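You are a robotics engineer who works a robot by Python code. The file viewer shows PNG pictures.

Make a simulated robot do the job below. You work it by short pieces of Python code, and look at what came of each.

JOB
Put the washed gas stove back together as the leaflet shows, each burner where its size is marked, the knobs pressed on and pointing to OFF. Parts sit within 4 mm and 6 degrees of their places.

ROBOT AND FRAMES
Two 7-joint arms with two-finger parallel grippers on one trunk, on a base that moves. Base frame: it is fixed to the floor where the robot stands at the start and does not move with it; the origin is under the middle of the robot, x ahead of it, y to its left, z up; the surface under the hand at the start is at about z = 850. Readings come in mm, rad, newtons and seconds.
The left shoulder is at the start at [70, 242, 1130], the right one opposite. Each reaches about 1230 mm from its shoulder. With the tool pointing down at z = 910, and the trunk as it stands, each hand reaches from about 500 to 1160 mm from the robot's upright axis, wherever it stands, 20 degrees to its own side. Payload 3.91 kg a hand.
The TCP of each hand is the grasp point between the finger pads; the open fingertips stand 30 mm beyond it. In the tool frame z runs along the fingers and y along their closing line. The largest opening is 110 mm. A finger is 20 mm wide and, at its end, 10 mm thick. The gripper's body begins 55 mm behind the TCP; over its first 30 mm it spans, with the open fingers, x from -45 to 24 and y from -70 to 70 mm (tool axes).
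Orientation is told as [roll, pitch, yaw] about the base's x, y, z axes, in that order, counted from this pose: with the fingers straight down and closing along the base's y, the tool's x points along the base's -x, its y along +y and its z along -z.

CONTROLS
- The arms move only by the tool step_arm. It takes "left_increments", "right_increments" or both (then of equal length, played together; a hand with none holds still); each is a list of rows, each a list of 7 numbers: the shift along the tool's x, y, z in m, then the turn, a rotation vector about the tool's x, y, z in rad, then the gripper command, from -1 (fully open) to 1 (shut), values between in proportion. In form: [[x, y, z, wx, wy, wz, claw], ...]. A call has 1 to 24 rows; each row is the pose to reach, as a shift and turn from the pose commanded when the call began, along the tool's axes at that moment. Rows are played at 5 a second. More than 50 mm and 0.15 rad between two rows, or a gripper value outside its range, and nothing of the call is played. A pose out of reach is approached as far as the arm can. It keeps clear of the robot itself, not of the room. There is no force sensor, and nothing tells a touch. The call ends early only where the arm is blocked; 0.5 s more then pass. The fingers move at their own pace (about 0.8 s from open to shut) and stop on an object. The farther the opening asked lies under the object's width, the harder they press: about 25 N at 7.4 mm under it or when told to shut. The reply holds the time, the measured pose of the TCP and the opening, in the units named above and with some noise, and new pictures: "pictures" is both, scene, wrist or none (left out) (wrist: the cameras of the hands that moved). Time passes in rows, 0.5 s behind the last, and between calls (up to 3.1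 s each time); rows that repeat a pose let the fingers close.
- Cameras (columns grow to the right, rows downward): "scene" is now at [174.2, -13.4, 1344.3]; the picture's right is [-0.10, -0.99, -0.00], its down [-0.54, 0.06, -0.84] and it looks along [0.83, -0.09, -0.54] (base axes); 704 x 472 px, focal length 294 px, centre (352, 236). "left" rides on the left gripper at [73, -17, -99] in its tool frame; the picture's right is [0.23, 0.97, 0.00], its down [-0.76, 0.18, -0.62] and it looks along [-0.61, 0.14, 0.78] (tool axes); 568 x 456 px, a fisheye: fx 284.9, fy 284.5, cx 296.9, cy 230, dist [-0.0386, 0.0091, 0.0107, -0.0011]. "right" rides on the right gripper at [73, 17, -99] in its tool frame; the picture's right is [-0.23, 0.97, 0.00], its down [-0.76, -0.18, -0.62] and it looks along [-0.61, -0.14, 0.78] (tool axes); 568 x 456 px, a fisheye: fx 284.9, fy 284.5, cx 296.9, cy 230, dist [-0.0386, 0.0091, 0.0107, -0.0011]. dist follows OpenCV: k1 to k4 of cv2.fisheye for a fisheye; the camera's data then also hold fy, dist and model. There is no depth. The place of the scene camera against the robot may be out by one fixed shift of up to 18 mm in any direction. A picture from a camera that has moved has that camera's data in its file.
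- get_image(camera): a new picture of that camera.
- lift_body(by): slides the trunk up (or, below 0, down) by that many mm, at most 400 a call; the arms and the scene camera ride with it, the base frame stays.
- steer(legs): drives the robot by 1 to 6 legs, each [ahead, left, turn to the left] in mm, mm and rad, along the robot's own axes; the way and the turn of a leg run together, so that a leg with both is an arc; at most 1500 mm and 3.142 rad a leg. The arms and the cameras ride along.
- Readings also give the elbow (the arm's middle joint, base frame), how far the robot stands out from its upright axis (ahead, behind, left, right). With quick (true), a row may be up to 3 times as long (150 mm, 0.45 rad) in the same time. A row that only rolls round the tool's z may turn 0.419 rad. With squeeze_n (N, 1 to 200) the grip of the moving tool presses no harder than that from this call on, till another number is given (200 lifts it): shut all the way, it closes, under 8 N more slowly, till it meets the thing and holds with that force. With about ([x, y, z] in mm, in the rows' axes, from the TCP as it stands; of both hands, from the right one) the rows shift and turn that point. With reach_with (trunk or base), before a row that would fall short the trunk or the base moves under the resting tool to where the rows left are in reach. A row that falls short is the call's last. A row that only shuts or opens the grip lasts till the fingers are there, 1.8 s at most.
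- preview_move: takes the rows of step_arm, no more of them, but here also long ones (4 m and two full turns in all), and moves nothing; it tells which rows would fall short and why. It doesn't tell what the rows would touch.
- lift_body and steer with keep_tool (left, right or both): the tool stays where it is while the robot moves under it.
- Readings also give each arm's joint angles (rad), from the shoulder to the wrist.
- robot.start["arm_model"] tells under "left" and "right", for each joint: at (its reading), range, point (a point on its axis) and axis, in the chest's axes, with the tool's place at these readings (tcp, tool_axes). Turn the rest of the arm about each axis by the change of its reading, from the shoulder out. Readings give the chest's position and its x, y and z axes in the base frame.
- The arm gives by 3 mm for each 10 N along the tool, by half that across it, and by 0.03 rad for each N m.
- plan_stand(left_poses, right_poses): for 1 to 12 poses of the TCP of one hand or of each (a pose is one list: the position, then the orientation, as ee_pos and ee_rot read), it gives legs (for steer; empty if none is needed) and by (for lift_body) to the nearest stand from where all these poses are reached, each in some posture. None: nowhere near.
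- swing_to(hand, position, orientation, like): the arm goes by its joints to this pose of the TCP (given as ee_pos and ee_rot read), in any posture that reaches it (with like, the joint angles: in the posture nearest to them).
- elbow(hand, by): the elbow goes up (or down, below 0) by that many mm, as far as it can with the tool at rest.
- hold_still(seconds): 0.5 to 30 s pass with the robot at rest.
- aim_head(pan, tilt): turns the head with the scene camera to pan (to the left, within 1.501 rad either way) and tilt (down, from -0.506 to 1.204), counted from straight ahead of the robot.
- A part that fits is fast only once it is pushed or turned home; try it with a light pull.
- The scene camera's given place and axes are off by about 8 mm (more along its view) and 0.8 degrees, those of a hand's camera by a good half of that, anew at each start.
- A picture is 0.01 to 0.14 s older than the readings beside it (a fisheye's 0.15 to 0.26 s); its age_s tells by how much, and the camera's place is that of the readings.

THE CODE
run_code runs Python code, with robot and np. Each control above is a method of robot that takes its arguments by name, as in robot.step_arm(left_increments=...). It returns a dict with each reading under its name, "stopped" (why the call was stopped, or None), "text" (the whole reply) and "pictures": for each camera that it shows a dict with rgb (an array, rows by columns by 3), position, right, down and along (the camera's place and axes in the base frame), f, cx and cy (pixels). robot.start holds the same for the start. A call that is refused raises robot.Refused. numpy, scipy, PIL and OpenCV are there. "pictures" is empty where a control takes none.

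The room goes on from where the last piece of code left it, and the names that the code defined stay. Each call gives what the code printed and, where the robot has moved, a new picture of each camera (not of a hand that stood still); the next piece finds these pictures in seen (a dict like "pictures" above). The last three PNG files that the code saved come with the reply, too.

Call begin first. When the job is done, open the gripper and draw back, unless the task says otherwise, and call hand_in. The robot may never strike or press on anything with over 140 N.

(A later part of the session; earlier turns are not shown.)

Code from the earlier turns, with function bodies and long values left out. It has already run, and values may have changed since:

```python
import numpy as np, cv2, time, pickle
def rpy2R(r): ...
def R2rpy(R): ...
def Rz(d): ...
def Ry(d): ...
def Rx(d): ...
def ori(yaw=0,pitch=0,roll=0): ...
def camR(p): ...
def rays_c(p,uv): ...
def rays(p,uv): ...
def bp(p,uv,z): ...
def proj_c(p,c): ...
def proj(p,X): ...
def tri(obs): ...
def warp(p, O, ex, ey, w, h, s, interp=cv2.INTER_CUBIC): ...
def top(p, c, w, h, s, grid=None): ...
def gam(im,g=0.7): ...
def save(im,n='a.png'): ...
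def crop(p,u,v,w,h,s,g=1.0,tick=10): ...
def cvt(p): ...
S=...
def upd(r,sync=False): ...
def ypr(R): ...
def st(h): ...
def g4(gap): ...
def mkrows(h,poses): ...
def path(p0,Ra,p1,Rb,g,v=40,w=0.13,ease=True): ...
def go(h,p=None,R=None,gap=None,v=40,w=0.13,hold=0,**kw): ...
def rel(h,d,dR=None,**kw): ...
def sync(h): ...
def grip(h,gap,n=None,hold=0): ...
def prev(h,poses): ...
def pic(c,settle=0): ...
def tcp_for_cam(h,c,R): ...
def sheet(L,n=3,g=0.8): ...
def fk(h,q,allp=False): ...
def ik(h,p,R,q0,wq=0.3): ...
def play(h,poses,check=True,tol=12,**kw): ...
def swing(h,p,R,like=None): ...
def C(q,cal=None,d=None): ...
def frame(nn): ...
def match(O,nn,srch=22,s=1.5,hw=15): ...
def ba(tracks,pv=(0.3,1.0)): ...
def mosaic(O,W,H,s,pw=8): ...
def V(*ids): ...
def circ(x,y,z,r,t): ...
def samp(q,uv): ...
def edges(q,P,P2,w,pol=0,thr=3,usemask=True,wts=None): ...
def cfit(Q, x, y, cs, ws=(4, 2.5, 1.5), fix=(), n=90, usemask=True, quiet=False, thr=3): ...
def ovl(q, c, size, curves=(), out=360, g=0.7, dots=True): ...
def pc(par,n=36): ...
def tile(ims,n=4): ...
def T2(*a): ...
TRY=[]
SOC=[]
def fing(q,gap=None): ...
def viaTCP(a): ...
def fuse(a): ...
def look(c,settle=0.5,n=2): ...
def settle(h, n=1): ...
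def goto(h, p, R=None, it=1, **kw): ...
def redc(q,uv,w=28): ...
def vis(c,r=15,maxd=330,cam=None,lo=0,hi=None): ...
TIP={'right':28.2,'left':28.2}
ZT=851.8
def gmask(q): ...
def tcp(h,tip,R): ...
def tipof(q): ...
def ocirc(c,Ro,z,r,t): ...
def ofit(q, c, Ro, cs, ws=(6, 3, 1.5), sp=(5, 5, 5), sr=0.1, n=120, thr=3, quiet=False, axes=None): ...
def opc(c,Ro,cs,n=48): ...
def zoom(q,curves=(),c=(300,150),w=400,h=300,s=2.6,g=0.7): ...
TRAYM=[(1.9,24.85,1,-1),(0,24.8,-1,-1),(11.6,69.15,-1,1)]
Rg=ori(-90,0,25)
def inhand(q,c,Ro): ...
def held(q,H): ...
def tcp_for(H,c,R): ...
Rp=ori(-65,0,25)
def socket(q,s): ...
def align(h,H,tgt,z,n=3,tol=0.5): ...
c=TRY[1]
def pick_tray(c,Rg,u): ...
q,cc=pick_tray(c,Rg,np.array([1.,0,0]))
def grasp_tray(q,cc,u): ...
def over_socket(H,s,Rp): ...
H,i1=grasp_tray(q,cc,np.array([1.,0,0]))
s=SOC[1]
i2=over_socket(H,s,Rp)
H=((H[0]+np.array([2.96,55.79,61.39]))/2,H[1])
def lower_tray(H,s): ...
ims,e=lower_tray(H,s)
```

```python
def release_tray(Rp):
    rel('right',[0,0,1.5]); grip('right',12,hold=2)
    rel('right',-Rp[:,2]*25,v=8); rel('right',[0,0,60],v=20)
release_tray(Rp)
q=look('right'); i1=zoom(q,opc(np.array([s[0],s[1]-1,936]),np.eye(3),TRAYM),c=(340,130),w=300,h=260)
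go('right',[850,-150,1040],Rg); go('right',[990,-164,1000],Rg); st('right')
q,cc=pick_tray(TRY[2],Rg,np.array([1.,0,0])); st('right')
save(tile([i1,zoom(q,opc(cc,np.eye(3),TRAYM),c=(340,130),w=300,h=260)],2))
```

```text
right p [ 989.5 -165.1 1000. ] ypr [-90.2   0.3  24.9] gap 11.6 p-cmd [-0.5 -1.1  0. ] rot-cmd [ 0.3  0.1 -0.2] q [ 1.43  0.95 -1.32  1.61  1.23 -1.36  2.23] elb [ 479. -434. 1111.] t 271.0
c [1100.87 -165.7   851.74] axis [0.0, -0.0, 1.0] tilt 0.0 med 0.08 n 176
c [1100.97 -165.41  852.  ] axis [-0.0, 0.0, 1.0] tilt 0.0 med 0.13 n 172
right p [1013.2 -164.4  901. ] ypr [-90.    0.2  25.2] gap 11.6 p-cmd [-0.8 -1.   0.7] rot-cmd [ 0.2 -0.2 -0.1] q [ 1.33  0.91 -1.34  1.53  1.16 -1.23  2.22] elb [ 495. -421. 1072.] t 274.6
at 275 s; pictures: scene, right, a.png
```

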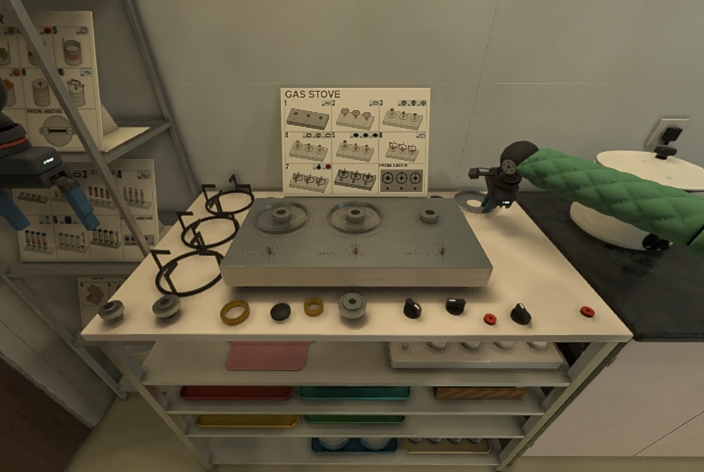

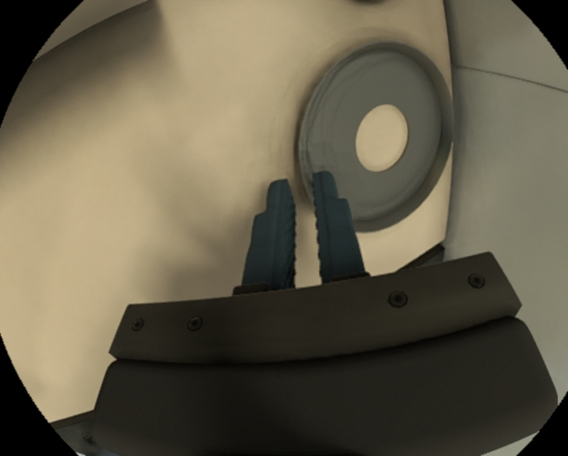

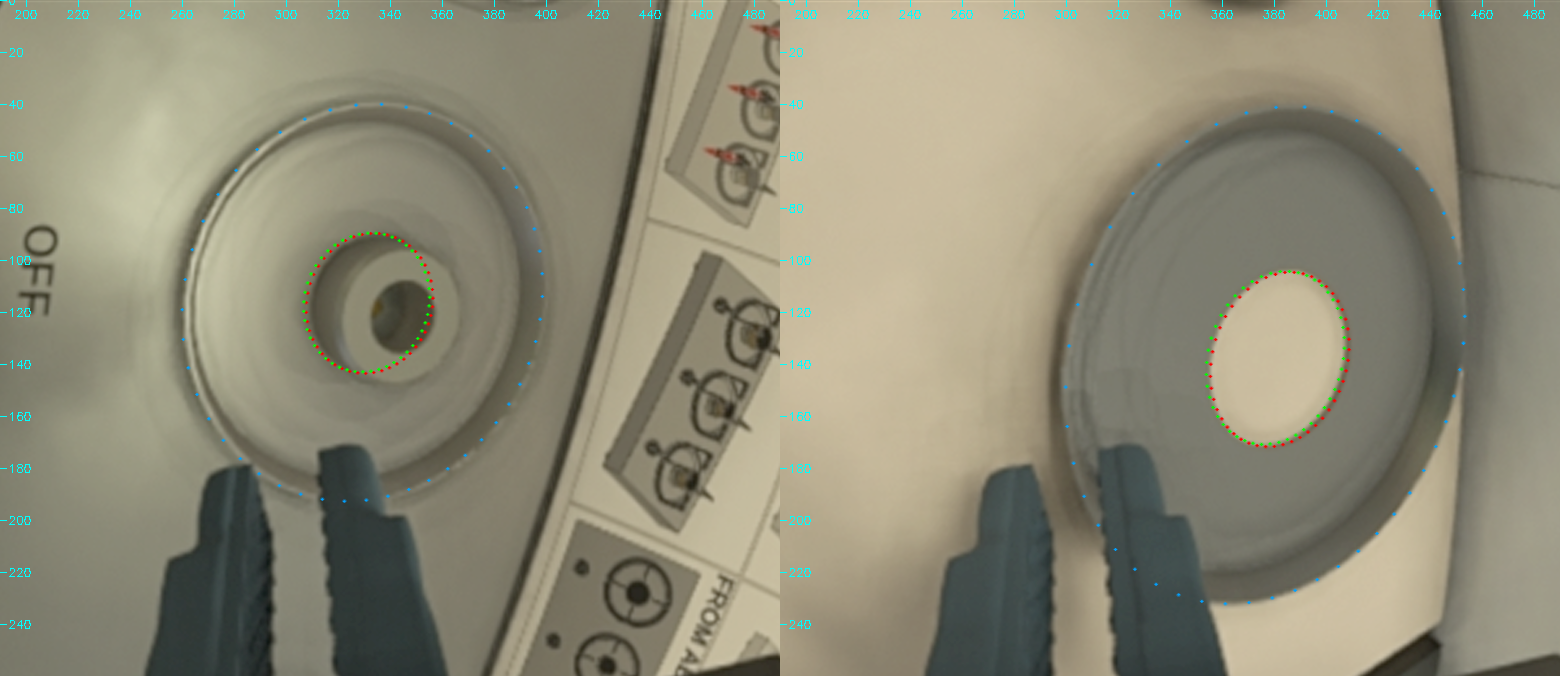

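```python
H,i1=grasp_tray(q,cc,np.array([1.,0,0])); s=SOC[2]
go('right',tcp_for(H,[875,-160,1000],Rp),Rp,v=30)
i2=over_socket(H,s,Rp); save(tile([i1,i2],2))
```

```text
c [1100.48 -164.98  852.23] axis [0.003, 0.001, 1.0] tilt 0.2 med 0.10 n 176
gap 4.3 [-64.97   0.39   6.41]
c [1100.8  -165.18  985.1 ] axis [0.005, -0.002, 1.0] tilt 0.3 med 0.12 n 165
gap 4.3 [-0.32 56.13 61.54] [-0.44 56.24 62.11]
c [875.6   47.37 956.1 ] axis [-0.0, 0.0, 1.0] tilt 0.0 med 0.12 n 120
 align e [-0.    0.1  -8.81] tilt 0.3
c [876.17  47.34 955.98] axis [0.0, -0.0, 1.0] tilt 0.0 med 0.06 n 120
 align e [-0.21  0.31  0.38] tilt 0.4
right p [805.8  16.3 992.3] ypr [-65.   -0.1  24.9] gap 4.3 p-cmd [ 0.4 -0.5  0.6] rot-cmd [-0.1  0.  -0. ] q [ 1.4   0.98 -1.33  2.09  1.26 -1.36  2.25] elb [ 471. -444. 1105.] t 290.5
at 290 s; pictures: scene, right, a.png
```

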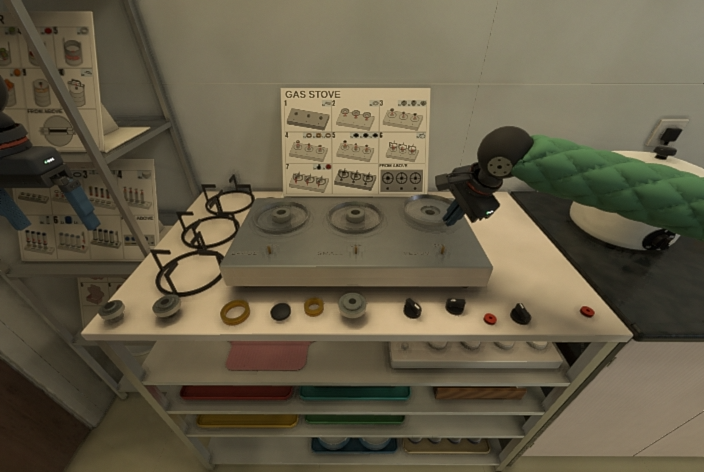

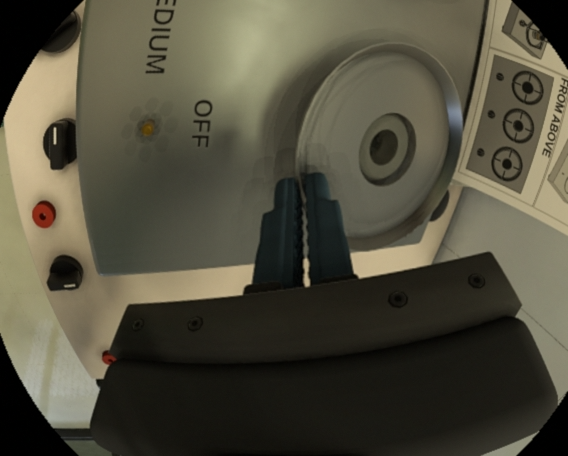

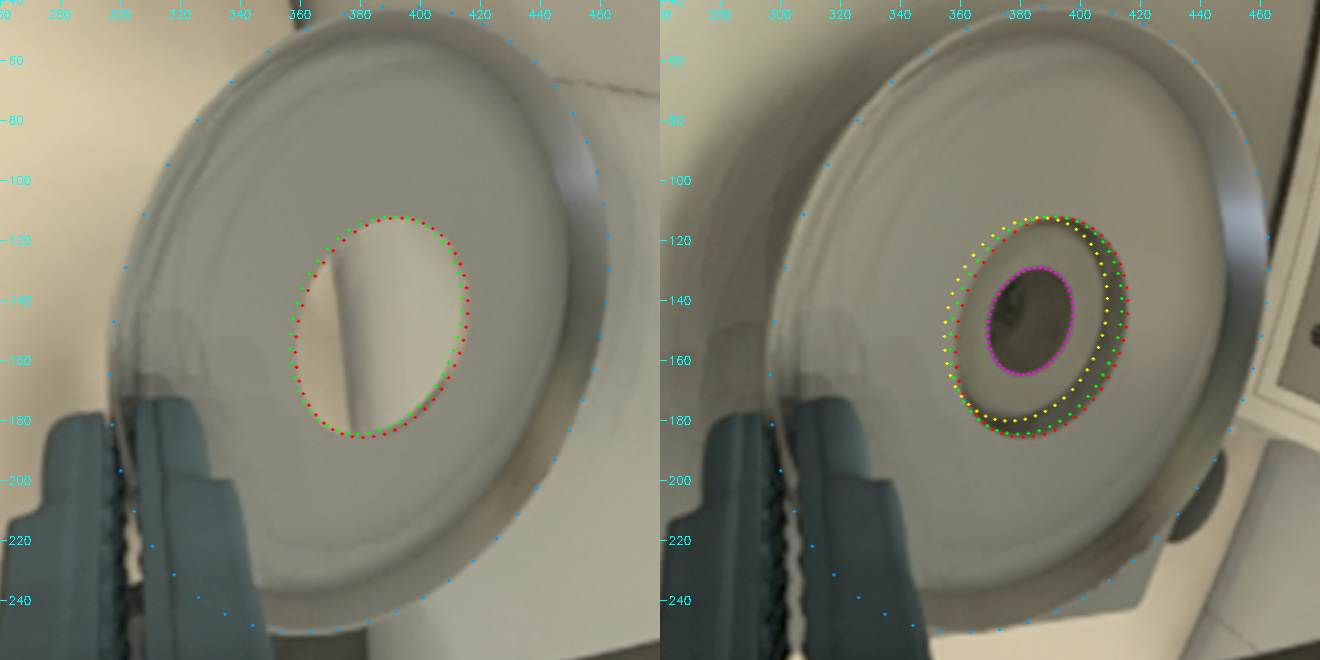

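```python
ims,e=lower_tray(H,s)
if e[2]<-18:
    release_tray(Rp); go('right',[760,-120,1060],ori(0,0),gap=110)
BS={}
for n,c,r,rc,ids in (('L',(638.9,245,887),29,19,(44,35,34,43)),('M',(636.4,627.3,887),25,15,(36,37,43,42)),('S',(624.4,735.6,887),21,11,(36,37,11))):
    BS[n]=cfit(V(*ids),c[0],c[1],[(887,8,0,1),(881,r,-1,0),(868,r,1,0)])
ims=[ovl(q,[*BS[n][:2],872],90,pc(BS[n]),out=400) for n,ids in(('L',(44,34,43,35)),('M',(37,43)),('S',(36,37))) for q in V(*ids)]
save(tile(ims))
```

```text
c [876.21  47.32 955.98] axis [0.0, -0.0, 1.0] tilt 0.0 med 0.06 n 120
c [876.97  47.16 956.05] axis [0.0, -0.0, 1.0] tilt 0.0 med 0.06 n 120
rel [-0.97  0.33 -5.78] lag 0.3 slip [-0.   0.  -0.4] tilt 0.7
c [877.14  47.04 956.1 ] axis [-0.0, 0.0, 1.0] tilt 0.0 med 0.09 n 120
rel [ -1.23   0.28 -14.84] lag 0.5 slip [-0.2  0.1 -0.6] tilt 0.5
c [876.09  48.11 956.03] axis [0.0, -0.0, 1.0] tilt 0.0 med 0.05 n 120
rel [ -1.21   0.03 -19.22] lag 1.3 slip [ 0.1  0.  -0.1] tilt 0.6
xy [639.56 245.17] z,r [[888.64, 7.77], [882.4, 28.72], [869.47, 27.64]] med 0.46 n 696
xy [635.08 628.98] z,r [[888.69, 7.73], [881.8, 25.11], [870.89, 24.75]] med 0.25 n 690
xy [623.53 736.11] z,r [[889.04, 7.84], [882.49, 20.91], [870.74, 20.47]] med 0.16 n 513
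at 304 s; pictures: scene, right, a.png
```

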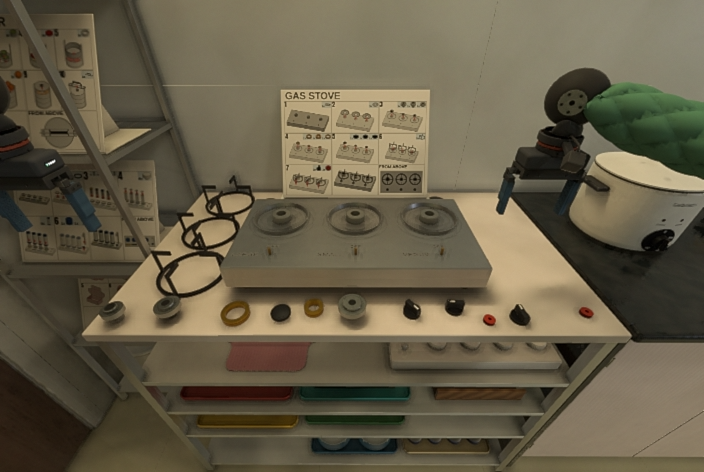

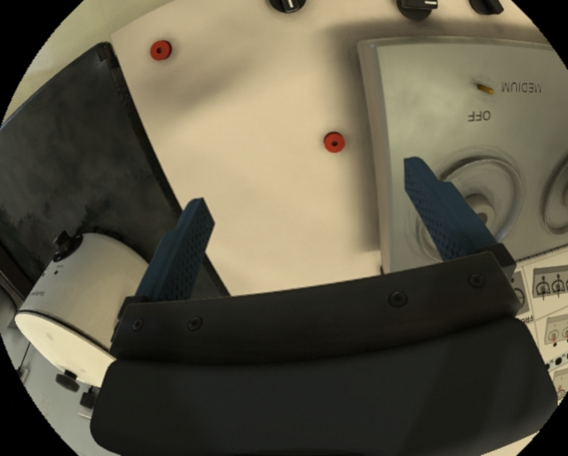

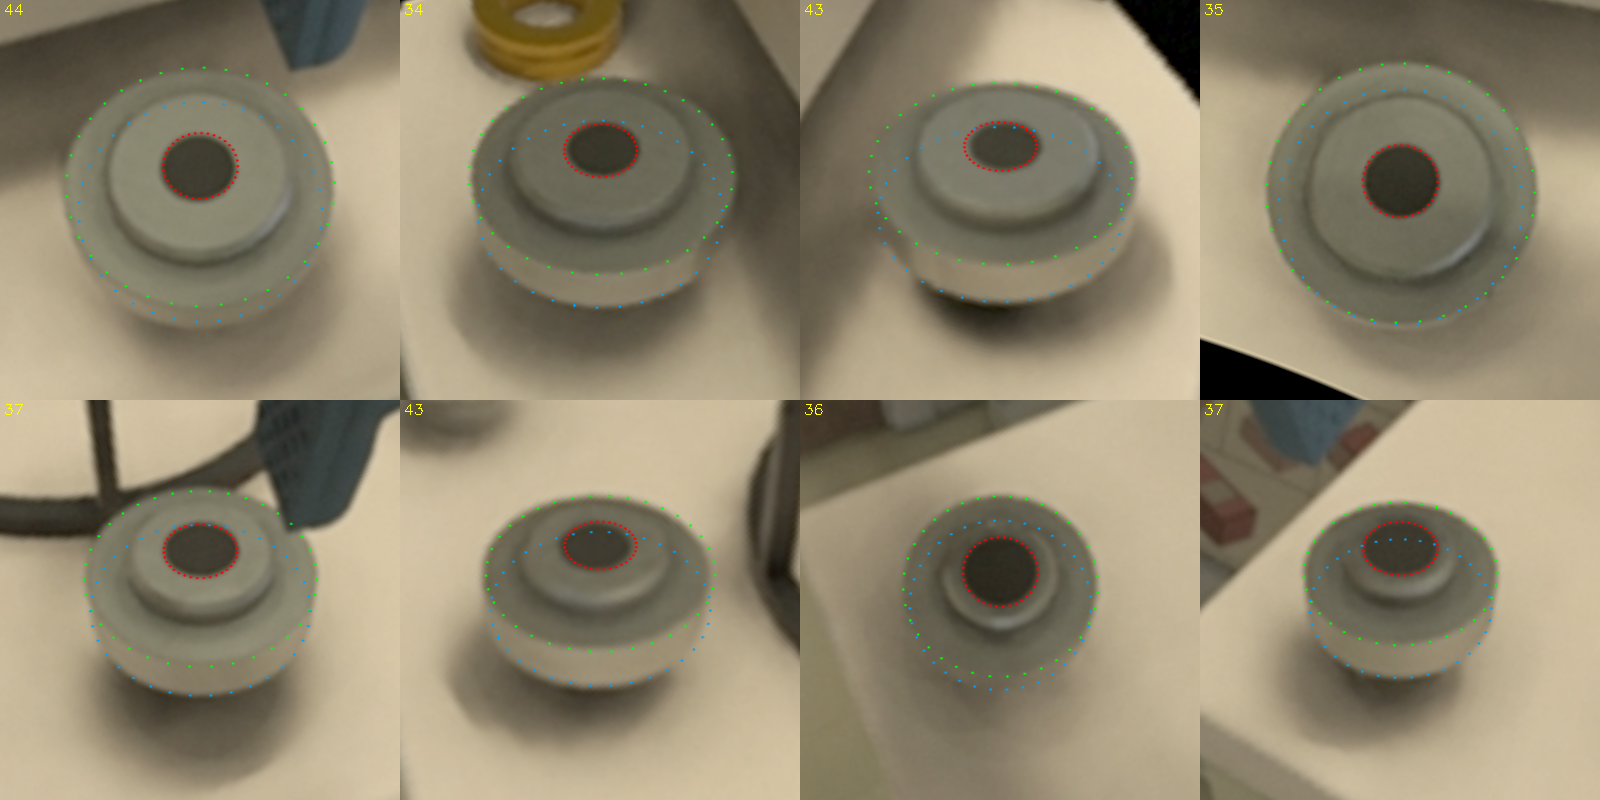

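```python
go('left',[625,565,1000],ori(0,0),gap=0)
goto('left',[622,565,900],ori(0,0),v=20)
q=look('left'); off=q['tp'][2]-S['left']['cp'][2]
rel('left',[0,0,884-q['tp'][2]],v=6)
for i in range(6):
    q=look('left'); print(round(S['left']['cp'][2],1),q['tp'].round(1))
    if q['tp'][2]-S['left']['cp'][2]-off>3.2: break
    rel('left',[0,0,-2])
rel('left',[0,0,100]); 
BR={'L':29,'M':25,'S':21}
def BM(n): return [(0,7.78,0,1)]
b=BS['L']
go('left',[b[0],b[1],985],ori(0,0),gap=58+18)
goto('left',[b[0],b[1],935],ori(0,0),v=15)
q=look('left'); cc,_=ofit(q,[b[0],b[1],888.7],np.eye(3),BM('L'),sp=(5,5,0.3),sr=0.001); print(tipof(q))
save(zoom(q,opc(cc,np.eye(3),[(0,7.8),(-6.3,29),(-18,29)])))
```

```text
884.5 [621.9 565.3 884.3]
882.5 [621.5 565.9 882.1]
880.5 [622.1 565.6 880.4]
878.5 [622.1 565.6 880.4]
876.5 [621.7 566.  880.4]
c [639.36 246.71 888.79] axis [-0.0, -0.0, 1.0] tilt 0.0 med 0.09 n 120
[639.58 245.12 907.94]
at 323 s; pictures: scene, left, a.png
```

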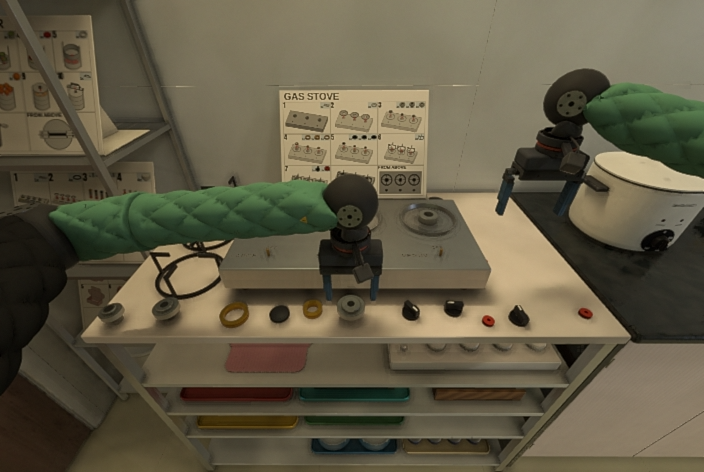

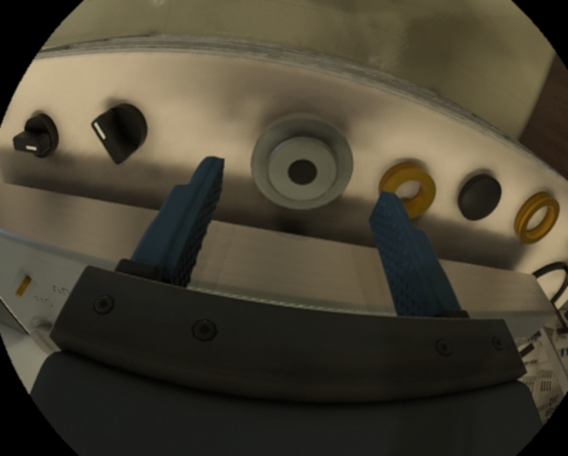

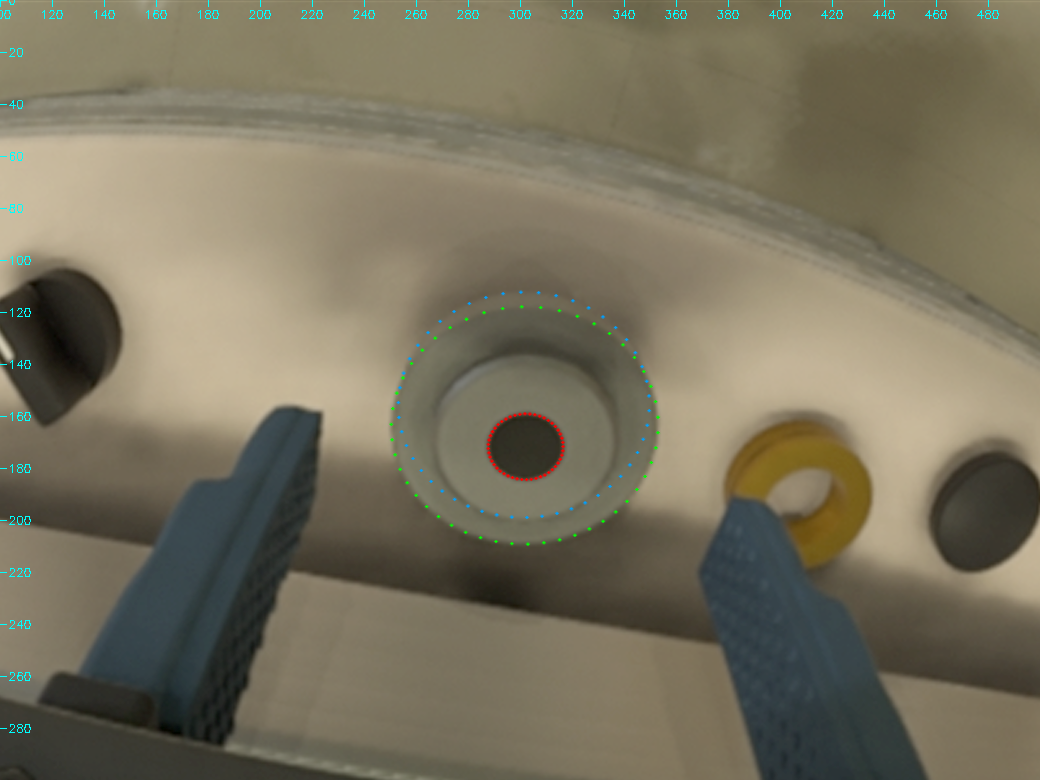

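```python
TIP['left']=28.6
rel('left',np.array([cc[0],cc[1]-0.4,872.5])-tipof(q),v=10)
grip('left',0,hold=3)
q=look('left'); c2,_=ofit(q,cc,np.eye(3),BM('L'),sp=(5,5,0.3),sr=0.001); print('gap',q['gap'],tipof(q)-c2); H=inhand(q,c2,np.eye(3))
rel('left',[0,0,20],v=6); rel('left',[0,0,130],v=25)
go('left',[740,250,1075],ori(0,0))
q=look('left'); c3,_=ofit(q,*held(q,H),BM('L'),sp=(5,5,0.3),sr=0.001); print('gap',q['gap'],H[0],inhand(q,c3,np.eye(3))[0])
go('right',[740,60,1030],ori(80,-45)); st('right')
a=look('right')
save(ovl(a,c3-[0,0,18],90,opc(c3,np.eye(3),[(-6.3,29),(-18,29),(-37,11.5)],24),out=800))
```

```text
c [638.95 246.28 888.99] axis [-0.0, -0.0, 1.0] tilt 0.0 med 0.15 n 120
gap 57.3 [  0.06  -1.07 -16.71]
c [ 739.9   252.2  1063.38] axis [0.001, 0.0, 1.0] tilt 0.1 med 0.12 n 120
gap 57.3 [ 0.06  1.13 11.89] [ 0.17  1.09 11.72]
right p [ 739.9   59.5 1031.2] ypr [ 79.8 -44.9   0.2] gap 109.7 p-cmd [-0.1 -0.5  1.2] rot-cmd [-0.1  0.1 -0. ] q [ 1.25  1.06 -1.15  2.13  1.8  -1.04 -0.42] elb [ 421. -472. 1073.] t 336.0
at 337 s; pictures: scene, right, left, a.png
```

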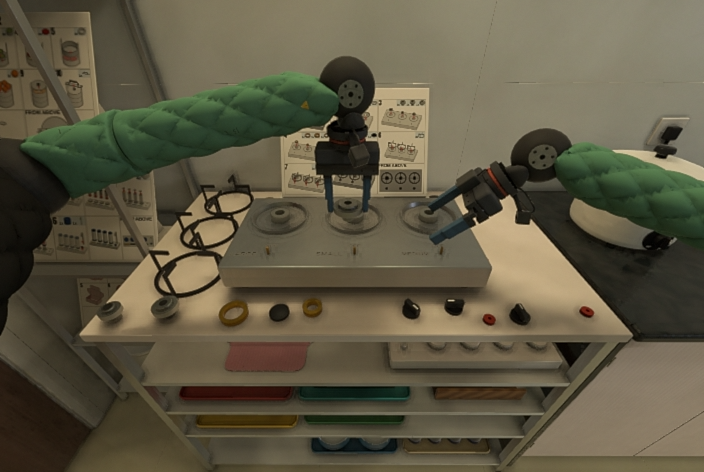

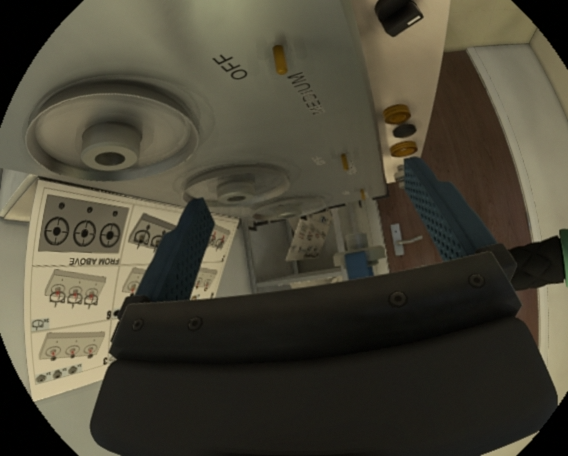

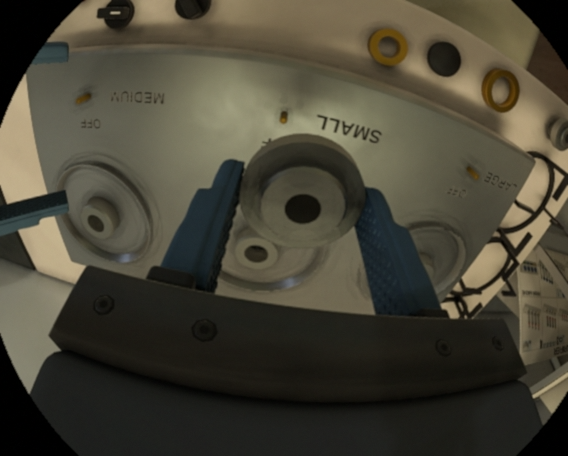

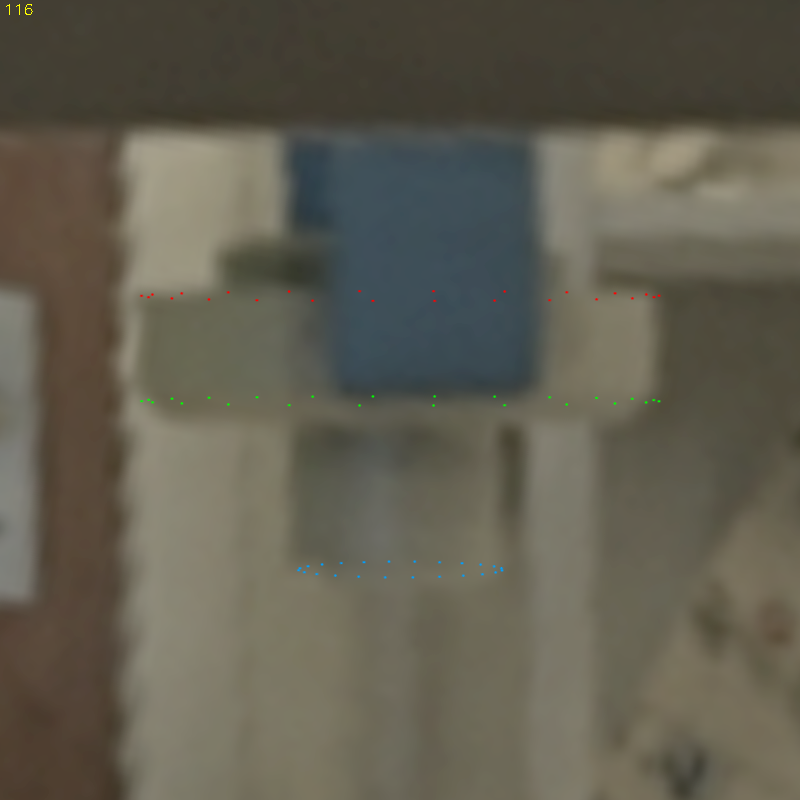

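```python
go('right',[740,-150,1060],ori(0,0))
def track(q0,q1,P,size,z=None,s=3,sr=4):
    # shift (mm, in plan) of a patch round P between two pictures
    def w(q,sz):
        im=cv2.cvtColor(top(q,P,sz[0],sz[1],s),cv2.COLOR_RGB2GRAY).astype(np.float32); im=np.log(im+5)
        return cv2.GaussianBlur(im,(0,0),0.4*s)-cv2.GaussianBlur(im,(0,0),2*s)
    A=w(q0,size); B=w(q1,(size[0]+2*sr,size[1]+2*sr)); res=cv2.matchTemplate(B,A,cv2.TM_CCOEFF_NORMED)
    _,mx,_,(a,b)=cv2.minMaxLoc(res)
    if a in(0,res.shape[1]-1) or b in(0,res.shape[0]-1): return np.zeros(2),0
    da=0.5*(res[b,a-1]-res[b,a+1])/(res[b,a-1]-2*mx+res[b,a+1]); db=0.5*(res[b-1,a]-res[b+1,a])/(res[b-1,a]-2*mx+res[b+1,a])
    return np.array([-(b+db-sr*s)/s,-(a+da-sr*s)/s]),mx
s=SOC[0]; Rb=ori(0,0)
go('left',tcp_for(H,[s[0]+42,s[1],1030],Rb),Rb,v=30)
go('left',tcp_for(H,[s[0]+42,s[1],1000],Rb),Rb,v=12)
q0=look('left'); t0=socket(q0,s); c,_=held(q0,H); print(c)
rel('left',np.r_[(t0-c)[:2],0],v=12)
q1=look('left'); c,_=held(q1,H); print(c,c-t0)
save(np.hstack([gam(top(q,[s[0]-60,s[1],936],200,220,4,20)) for q in(q0,q1)]))
```

```text
c [874.44 429.6  955.97] axis [0.0, -0.0, 1.0] tilt 0.0 med 0.08 n 120
[918.18 429.52 999.64]
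[874.12 428.98 998.55] [-0.32 -0.62 42.57]
at 346 s; pictures: scene, right, left, a.png
```

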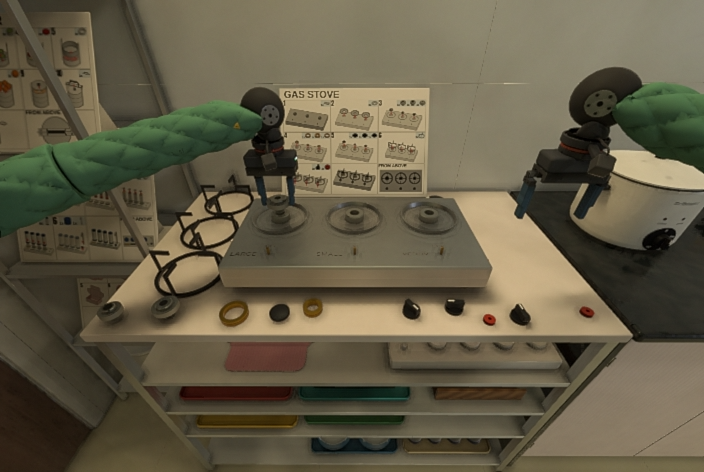

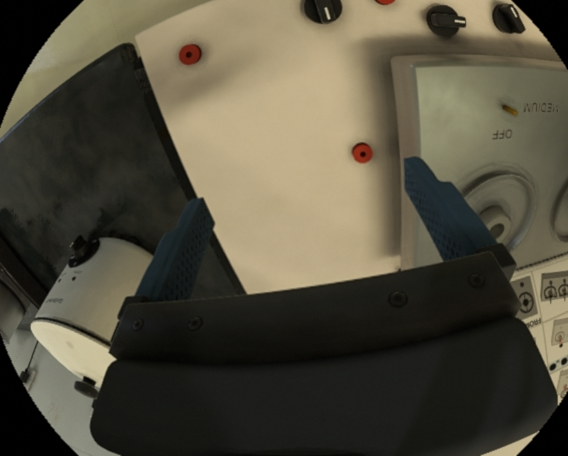

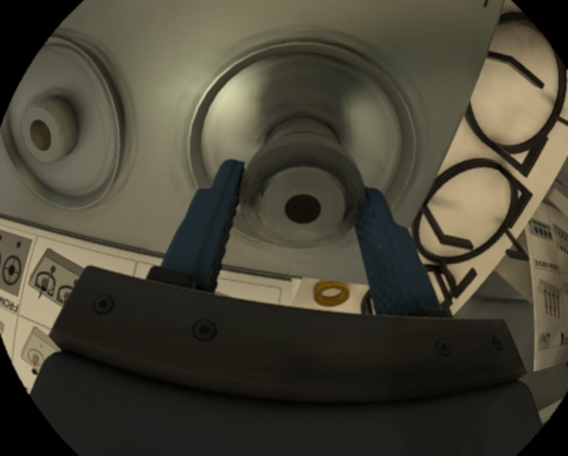

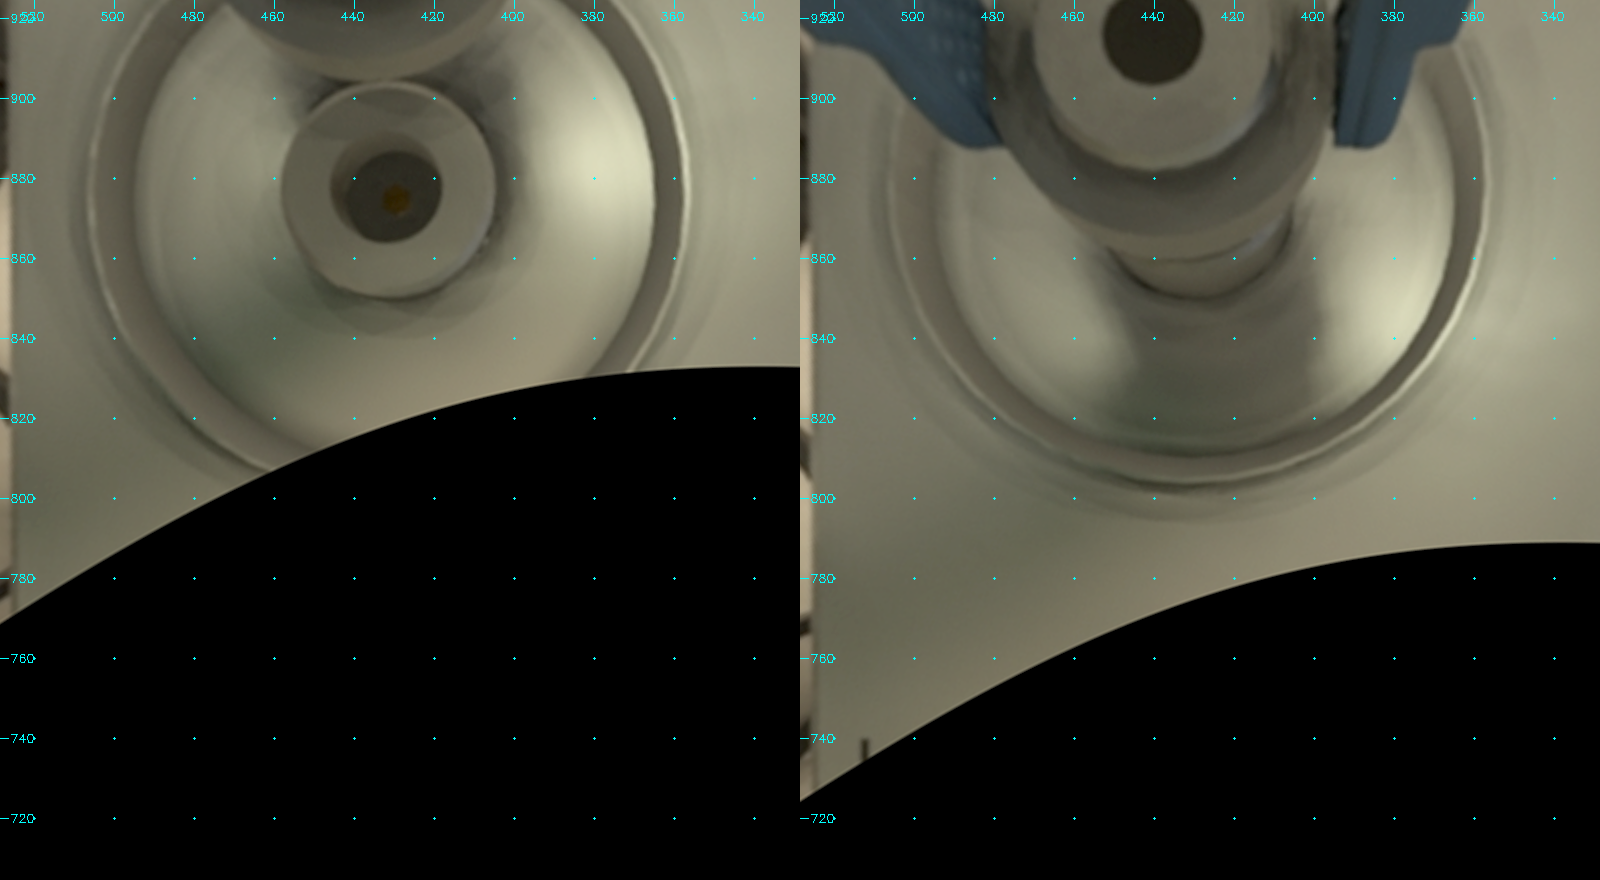

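```python
pf=cfit([q0,q1],s[0],s[1],[(938,63.5,0,-1)],fix=('z',),ws=(5,3,1.5))
FLR=[(0,pf[3],0,-1)]
def floor(q,s,quiet=True): return ofit(q,[s[0],s[1],938],np.eye(3),FLR,ws=(5,3,1.5),sp=(5,5,0.3),sr=0.001,quiet=quiet,n=180)[0]
d0=t0-floor(q0,s,False); print(d0, floor(q1,s,False)+d0)
def tg(s,d0): return lambda q:np.r_[(floor(q,s)+d0)[:2],956]
q,c,Ro,t_=align('left',H,tg(s,d0),37+3,n=5,tol=0.4)
def descend(h,H,tgt,zs,maxlag=3.0,v=3,corr=False):
    q=look(h); c,Ro=held(q,H); t_=tgt(q); e=c-t_; z0=S[h]['cp'][2]-e[2]; off=q['tp'][2]-S[h]['cp'][2]
    for z in zs:
        go(h,np.r_[S[h]['cp'][:2],z0+z],v=v)
        q=look(h); c,Ro=held(q,H); t_=tgt(q); e=c-t_; lag=e[2]-z
        print(' want %.1f rel'%z,e.round(2),'lag %.1f'%lag,'gap',q['gap'],'tilt %.1f'%np.degrees(np.arccos(Ro[2,2])))
        if lag>maxlag: break
    return q,e,lag
q,e,lag=descend('left',H,tg(s,d0),[35,32,26,21,18.5])
c2,_=ofit(q,*held(q,H),BM('L'),sp=(5,5,0.3),sr=0.001); print(inhand(q,c2,np.eye(3))[0],H[0])
```

```text
xy [874.36 429.82] z,r [[938.0, 63.91]] med 0.20 n 108
c [874.51 429.83 937.94] axis [0.0, -0.0, 1.0] tilt 0.0 med 0.16 n 114
c [874.24 429.79 937.98] axis [0.0, -0.0, 1.0] tilt 0.0 med 0.18 n 97
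[-0.08 -0.23 18.04] [874.16 429.56 956.01]
 align e [ 0.06  0.54 -2.6 ] tilt 0.2
 align e [-0.19  0.54 -1.15] tilt 0.2
 align e [-0.3  -0.55  0.4 ] tilt 0.2
 align e [0.48 0.43 0.1 ] tilt 0.2
 align e [ 0.19 -0.77 -0.66] tilt 0.2
 want 35.0 rel [ 0.26  0.55 34.46] lag -0.5 gap 57.3 tilt 0.2
 want 32.0 rel [ 0.39  0.56 32.16] lag 0.2 gap 57.3 tilt 0.2
 want 26.0 rel [ 0.27  0.7  25.59] lag -0.4 gap 57.3 tilt 0.2
 want 21.0 rel [ 0.06  0.51 20.81] lag -0.2 gap 57.3 tilt 0.2
 want 18.5 rel [ 0.24  0.55 20.31] lag 1.8 gap 57.3 tilt 0.2
c [873.91 430.07 976.49] axis [-0.002, 0.003, 1.0] tilt 0.2 med 0.12 n 120
[ 0.17  1.1  11.71] [ 0.06  1.13 11.89]
at 358 s; pictures: scene, left
```

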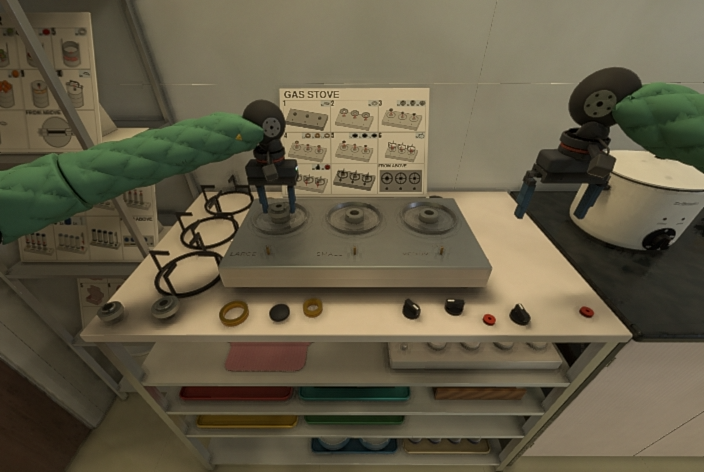

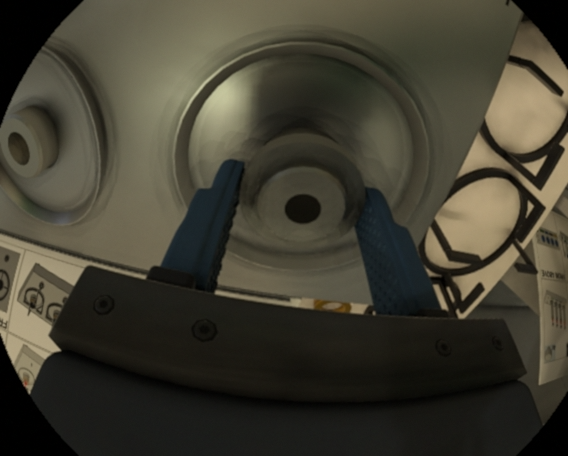

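```python
def release(h,gap,up=70):
    rel(h,[0,0,1.0]); grip(h,gap,hold=2); rel(h,[0,0,20],v=8); rel(h,[0,0,up-20],v=25)
release('left',76)
q=look('left'); ofit(q,[s[0],s[1],976.4],np.eye(3),BM('L'),sp=(5,5,0.3),sr=0.001); socket_seen=None
def pick_base(n,R):
    b=BS[n]; h='left'
    go(h,[b[0],b[1],1060],R,gap=2*BR[n]+18); go(h,[b[0],b[1],975],R,v=30)
    q=look(h); cc,_=ofit(q,[b[0],b[1],888.7],np.eye(3),BM(n),sp=(5,5,0.3),sr=0.001); assert np.linalg.norm(cc[:2]-b[:2])<3
    rel(h,np.array([cc[0],cc[1],902])-tipof(q),v=15)
    q=look(h); cc,_=ofit(q,cc,np.eye(3),BM(n),sp=(5,5,0.3),sr=0.001)
    rel(h,np.array([cc[0],cc[1],872.5])-R[:,1]*0.8-tipof(q),v=10)
    grip(h,0,hold=3)
    q=look(h); c2,_=ofit(q,cc,np.eye(3),BM(n),sp=(5,5,0.3),sr=0.001); H=inhand(q,c2,np.eye(3)); print('gap',q['gap'],H[0])
    rel(h,[0,0,20],v=6); rel(h,[0,0,150],v=30)
    q=look(h); c3,_=ofit(q,*held(q,H),BM(n),sp=(5,5,0.3),sr=0.001); print('gap',q['gap'],inhand(q,c3,np.eye(3))[0])
    return H
def over_sock(H,s,R):
    h='left'; u=-R[:,0]
    go(h,tcp_for(H,[s[0]+42*u[0],s[1]+42*u[1],1045],R),R,v=30)
    go(h,tcp_for(H,[s[0]+42*u[0],s[1]+42*u[1],1000],R),R,v=12)
    q0=look(h); t0=socket(q0,s); d0=t0-floor(q0,s,False); c,_=held(q0,H); print('d0',d0)
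    rel(h,np.r_[(t0-c)[:2],0],v=12)
    q,c,Ro,t_=align(h,H,tg(s,d0),40,n=4,tol=0.5); st(h)
    return d0
H=pick_base('M',Rb); s=SOC[2]
go('right',[700,-250,1060],ori(0,0))
d0=over_sock(H,s,Rb)
```

```text
c [873.16 429.01 976.37] axis [0.0, 0.0, 1.0] tilt 0.0 med 0.05 n 120
c [636.36 628.29 888.68] axis [0.0, 0.0, 1.0] tilt 0.0 med 0.03 n 120
c [634.85 628.94 888.7 ] axis [-0.0, 0.0, 1.0] tilt 0.0 med 0.04 n 120
c [635.16 629.13 888.91] axis [-0.0, -0.0, 1.0] tilt 0.0 med 0.18 n 120
gap 49.2 [ 0.07  1.17 12.49]
c [ 635.03  630.17 1059.19] axis [-0.0, -0.002, 1.0] tilt 0.1 med 0.15 n 120
gap 49.2 [ 0.19  1.13 12.3 ]
c [875.46  49.28 956.05] axis [-0.0, -0.0, 1.0] tilt 0.0 med 0.07 n 120
c [875.21  49.3  938.01] axis [0.0, 0.0, 1.0] tilt 0.0 med 0.17 n 119
d0 [ 0.25 -0.01 18.04]
 align e [-0.32 -0.44 -3.35] tilt 0.3
 align e [ 0.46 -0.33 -0.33] tilt 0.3
 align e [ 0.15 -0.33 -0.33] tilt 0.3
left p [ 875.5   48.9 1010. ] ypr [-0.1 -0.2 -0.2] gap 49.2 p-cmd [0.7 1.1 1.2] rot-cmd [-0.2 -0.2 -0.1] q [ 1.49  0.14 -1.35  1.43 -1.7   1.76 -1.88] elb [ 678.  509. 1114.] t 389.3
at 389 s; pictures: scene, right, left
```

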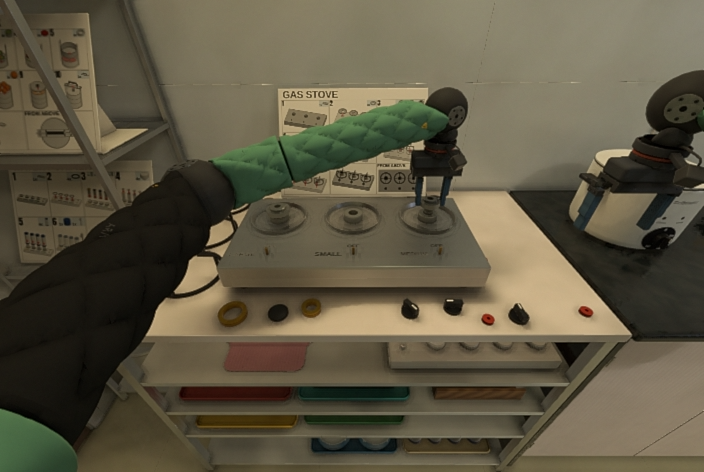

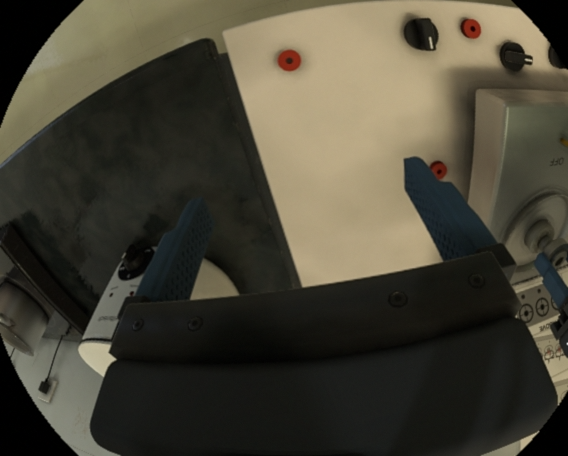

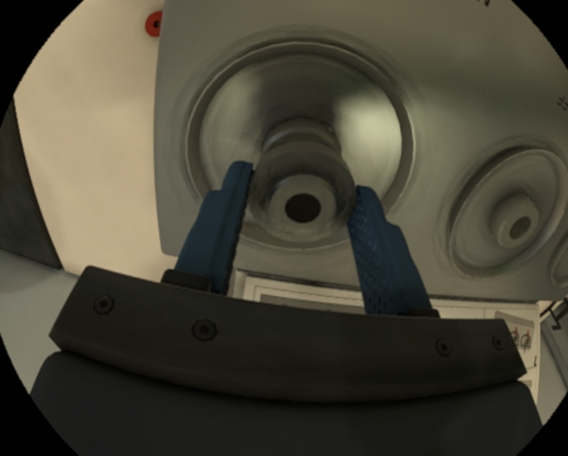

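```python
q,e,lag=descend('left',H,tg(s,d0),[34,27,21,18.5])
assert e[2]<21.5
release('left',68,90)
q=look('left'); ofit(q,[s[0],s[1],976.4],np.eye(3),BM('M'),sp=(5,5,0.3),sr=0.001)
H=pick_base('S',Rb); s=SOC[1]
d0=over_sock(H,s,Rb)
```

```text
want 34.0 rel [-0.3   0.05 34.47] lag 0.5 gap 49.2 tilt 0.3
 want 27.0 rel [ 0.66  0.52 27.22] lag 0.2 gap 49.2 tilt 0.3
 want 21.0 rel [ 0.19 -0.22 20.64] lag -0.4 gap 49.2 tilt 0.3
 want 18.5 rel [ 0.36 -0.32 20.07] lag 1.6 gap 49.2 tilt 0.3
c [875.8   48.81 976.37] axis [0.0, -0.0, 1.0] tilt 0.0 med 0.06 n 120
c [624.7  735.09 888.74] axis [-0.0, -0.0, 1.0] tilt 0.0 med 0.07 n 120
c [625.24 735.89 888.89] axis [-0.0, -0.0, 1.0] tilt 0.0 med 0.16 n 120
c [624.5  736.98 889.16] axis [-0.0, -0.0, 1.0] tilt 0.0 med 0.25 n 120
gap 40.8 [-0.35  1.19 11.58]
c [ 624.    736.84 1059.38] axis [-0.0, 0.0, 1.0] tilt 0.0 med 0.22 n 120
gap 40.8 [-0.19  1.15 11.31]
c [874.95 239.78 956.16] axis [-0.0, -0.0, 1.0] tilt 0.0 med 0.15 n 120
c [875.71 240.74 938.55] axis [-0.0, -0.0, 1.0] tilt 0.0 med 0.25 n 119
d0 [-0.76 -0.97 17.61]
 align e [-0.94  0.09 -3.42] tilt 0.1
 align e [ 0.29 -0.79  0.23] tilt 0.1
 align e [ 0.05  0.23 -0.94] tilt 0.1
left p [ 874.   238.9 1008.4] ypr [0. 0. 0.] gap 40.8 p-cmd [0.6 1.6 0. ] rot-cmd [ 0. -0.  0.] q [ 1.47  0.46 -1.34  1.65 -1.66  1.75 -1.98] elb [ 637.  678. 1112.] t 428.7
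at 429 s; pictures: scene, left
```

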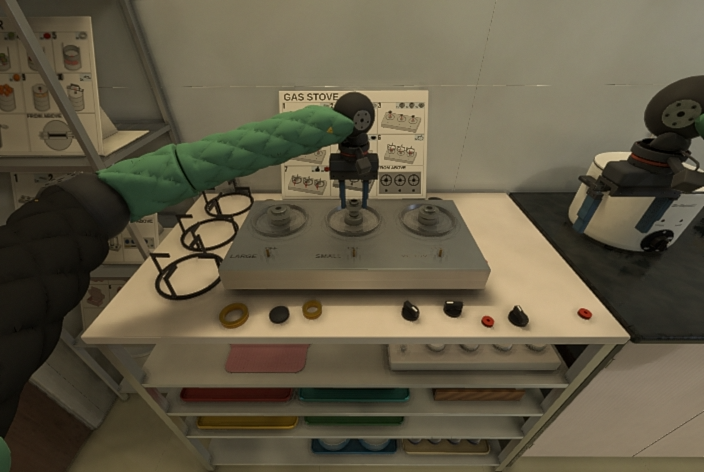

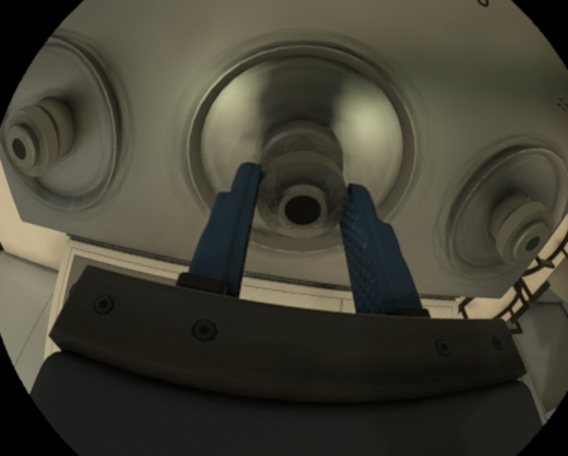

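```python
q,e,lag=descend('left',H,tg(s,d0),[34,27,21,18.5])
assert e[2]<21.5
release('left',60,90)
q=look('left'); ofit(q,[s[0],s[1],976.4],np.eye(3),BM('S'),sp=(5,5,0.3),sr=0.001)
go('left',[660,400,1060],ori(0,0),gap=110); go('left',[640,420,950],ori(0,0)); a=look('left')
go('left',[615,440,930],ori(0,-25)); b=look('left'); go('left',[650,440,1020],ori(0,0))
cL=T2((43,(355,122)),(36,(97,75)),(37,(82,114))); cS=T2((43,(152,108)),(44,(342,156)),(35,(421,56))); cM=T2((40,(225,108)),(41,(241,128)),(39,(224,234))); kS=T2((43,(233,99)),(44,(423,161)),(35,(489,41)))
kM=T2((30,(405,73)),(31,(414,140)));kL=T2((30,(397,145)),(31,(357,178)))
print(cL,cS,cM,kS,kM,kL)
ims=[ovl(q,c*[1,1,0]+[0,0,858],80,out=400) for c in(cL,cS,kS) for q in(a,b)]+[ovl(q,cM*[1,1,0]+[0,0,858],80,out=400) for q in V(40,39)]+[ovl(q,c*[1,1,0]+[0,0,856],80,out=400) for c in(kM,kL) for q in V(30,31)]
save(tile(ims))
```

```text
want 34.0 rel [ 0.58 -0.1  33.87] lag -0.1 gap 40.8 tilt 0.1
 want 27.0 rel [ 0.09 -0.5  27.07] lag 0.1 gap 40.8 tilt 0.3
 want 21.0 rel [ 0.57 -0.58 21.13] lag 0.1 gap 40.8 tilt 0.1
 want 18.5 rel [-0.02 -0.23 19.36] lag 0.9 gap 40.8 tilt 0.1
c [874.04 239.64 976.36] axis [0.0, 0.0, 1.0] tilt 0.0 med 0.10 n 120
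[634.07 491.99 855.74] [651.44 328.31 856.2 ] [1094.31  526.5   857.96] [636.34 396.72 855.42] [1030.44  -22.63  859.46] [1107.18  -38.98  861.44]
at 448 s; pictures: scene, left, a.png
```

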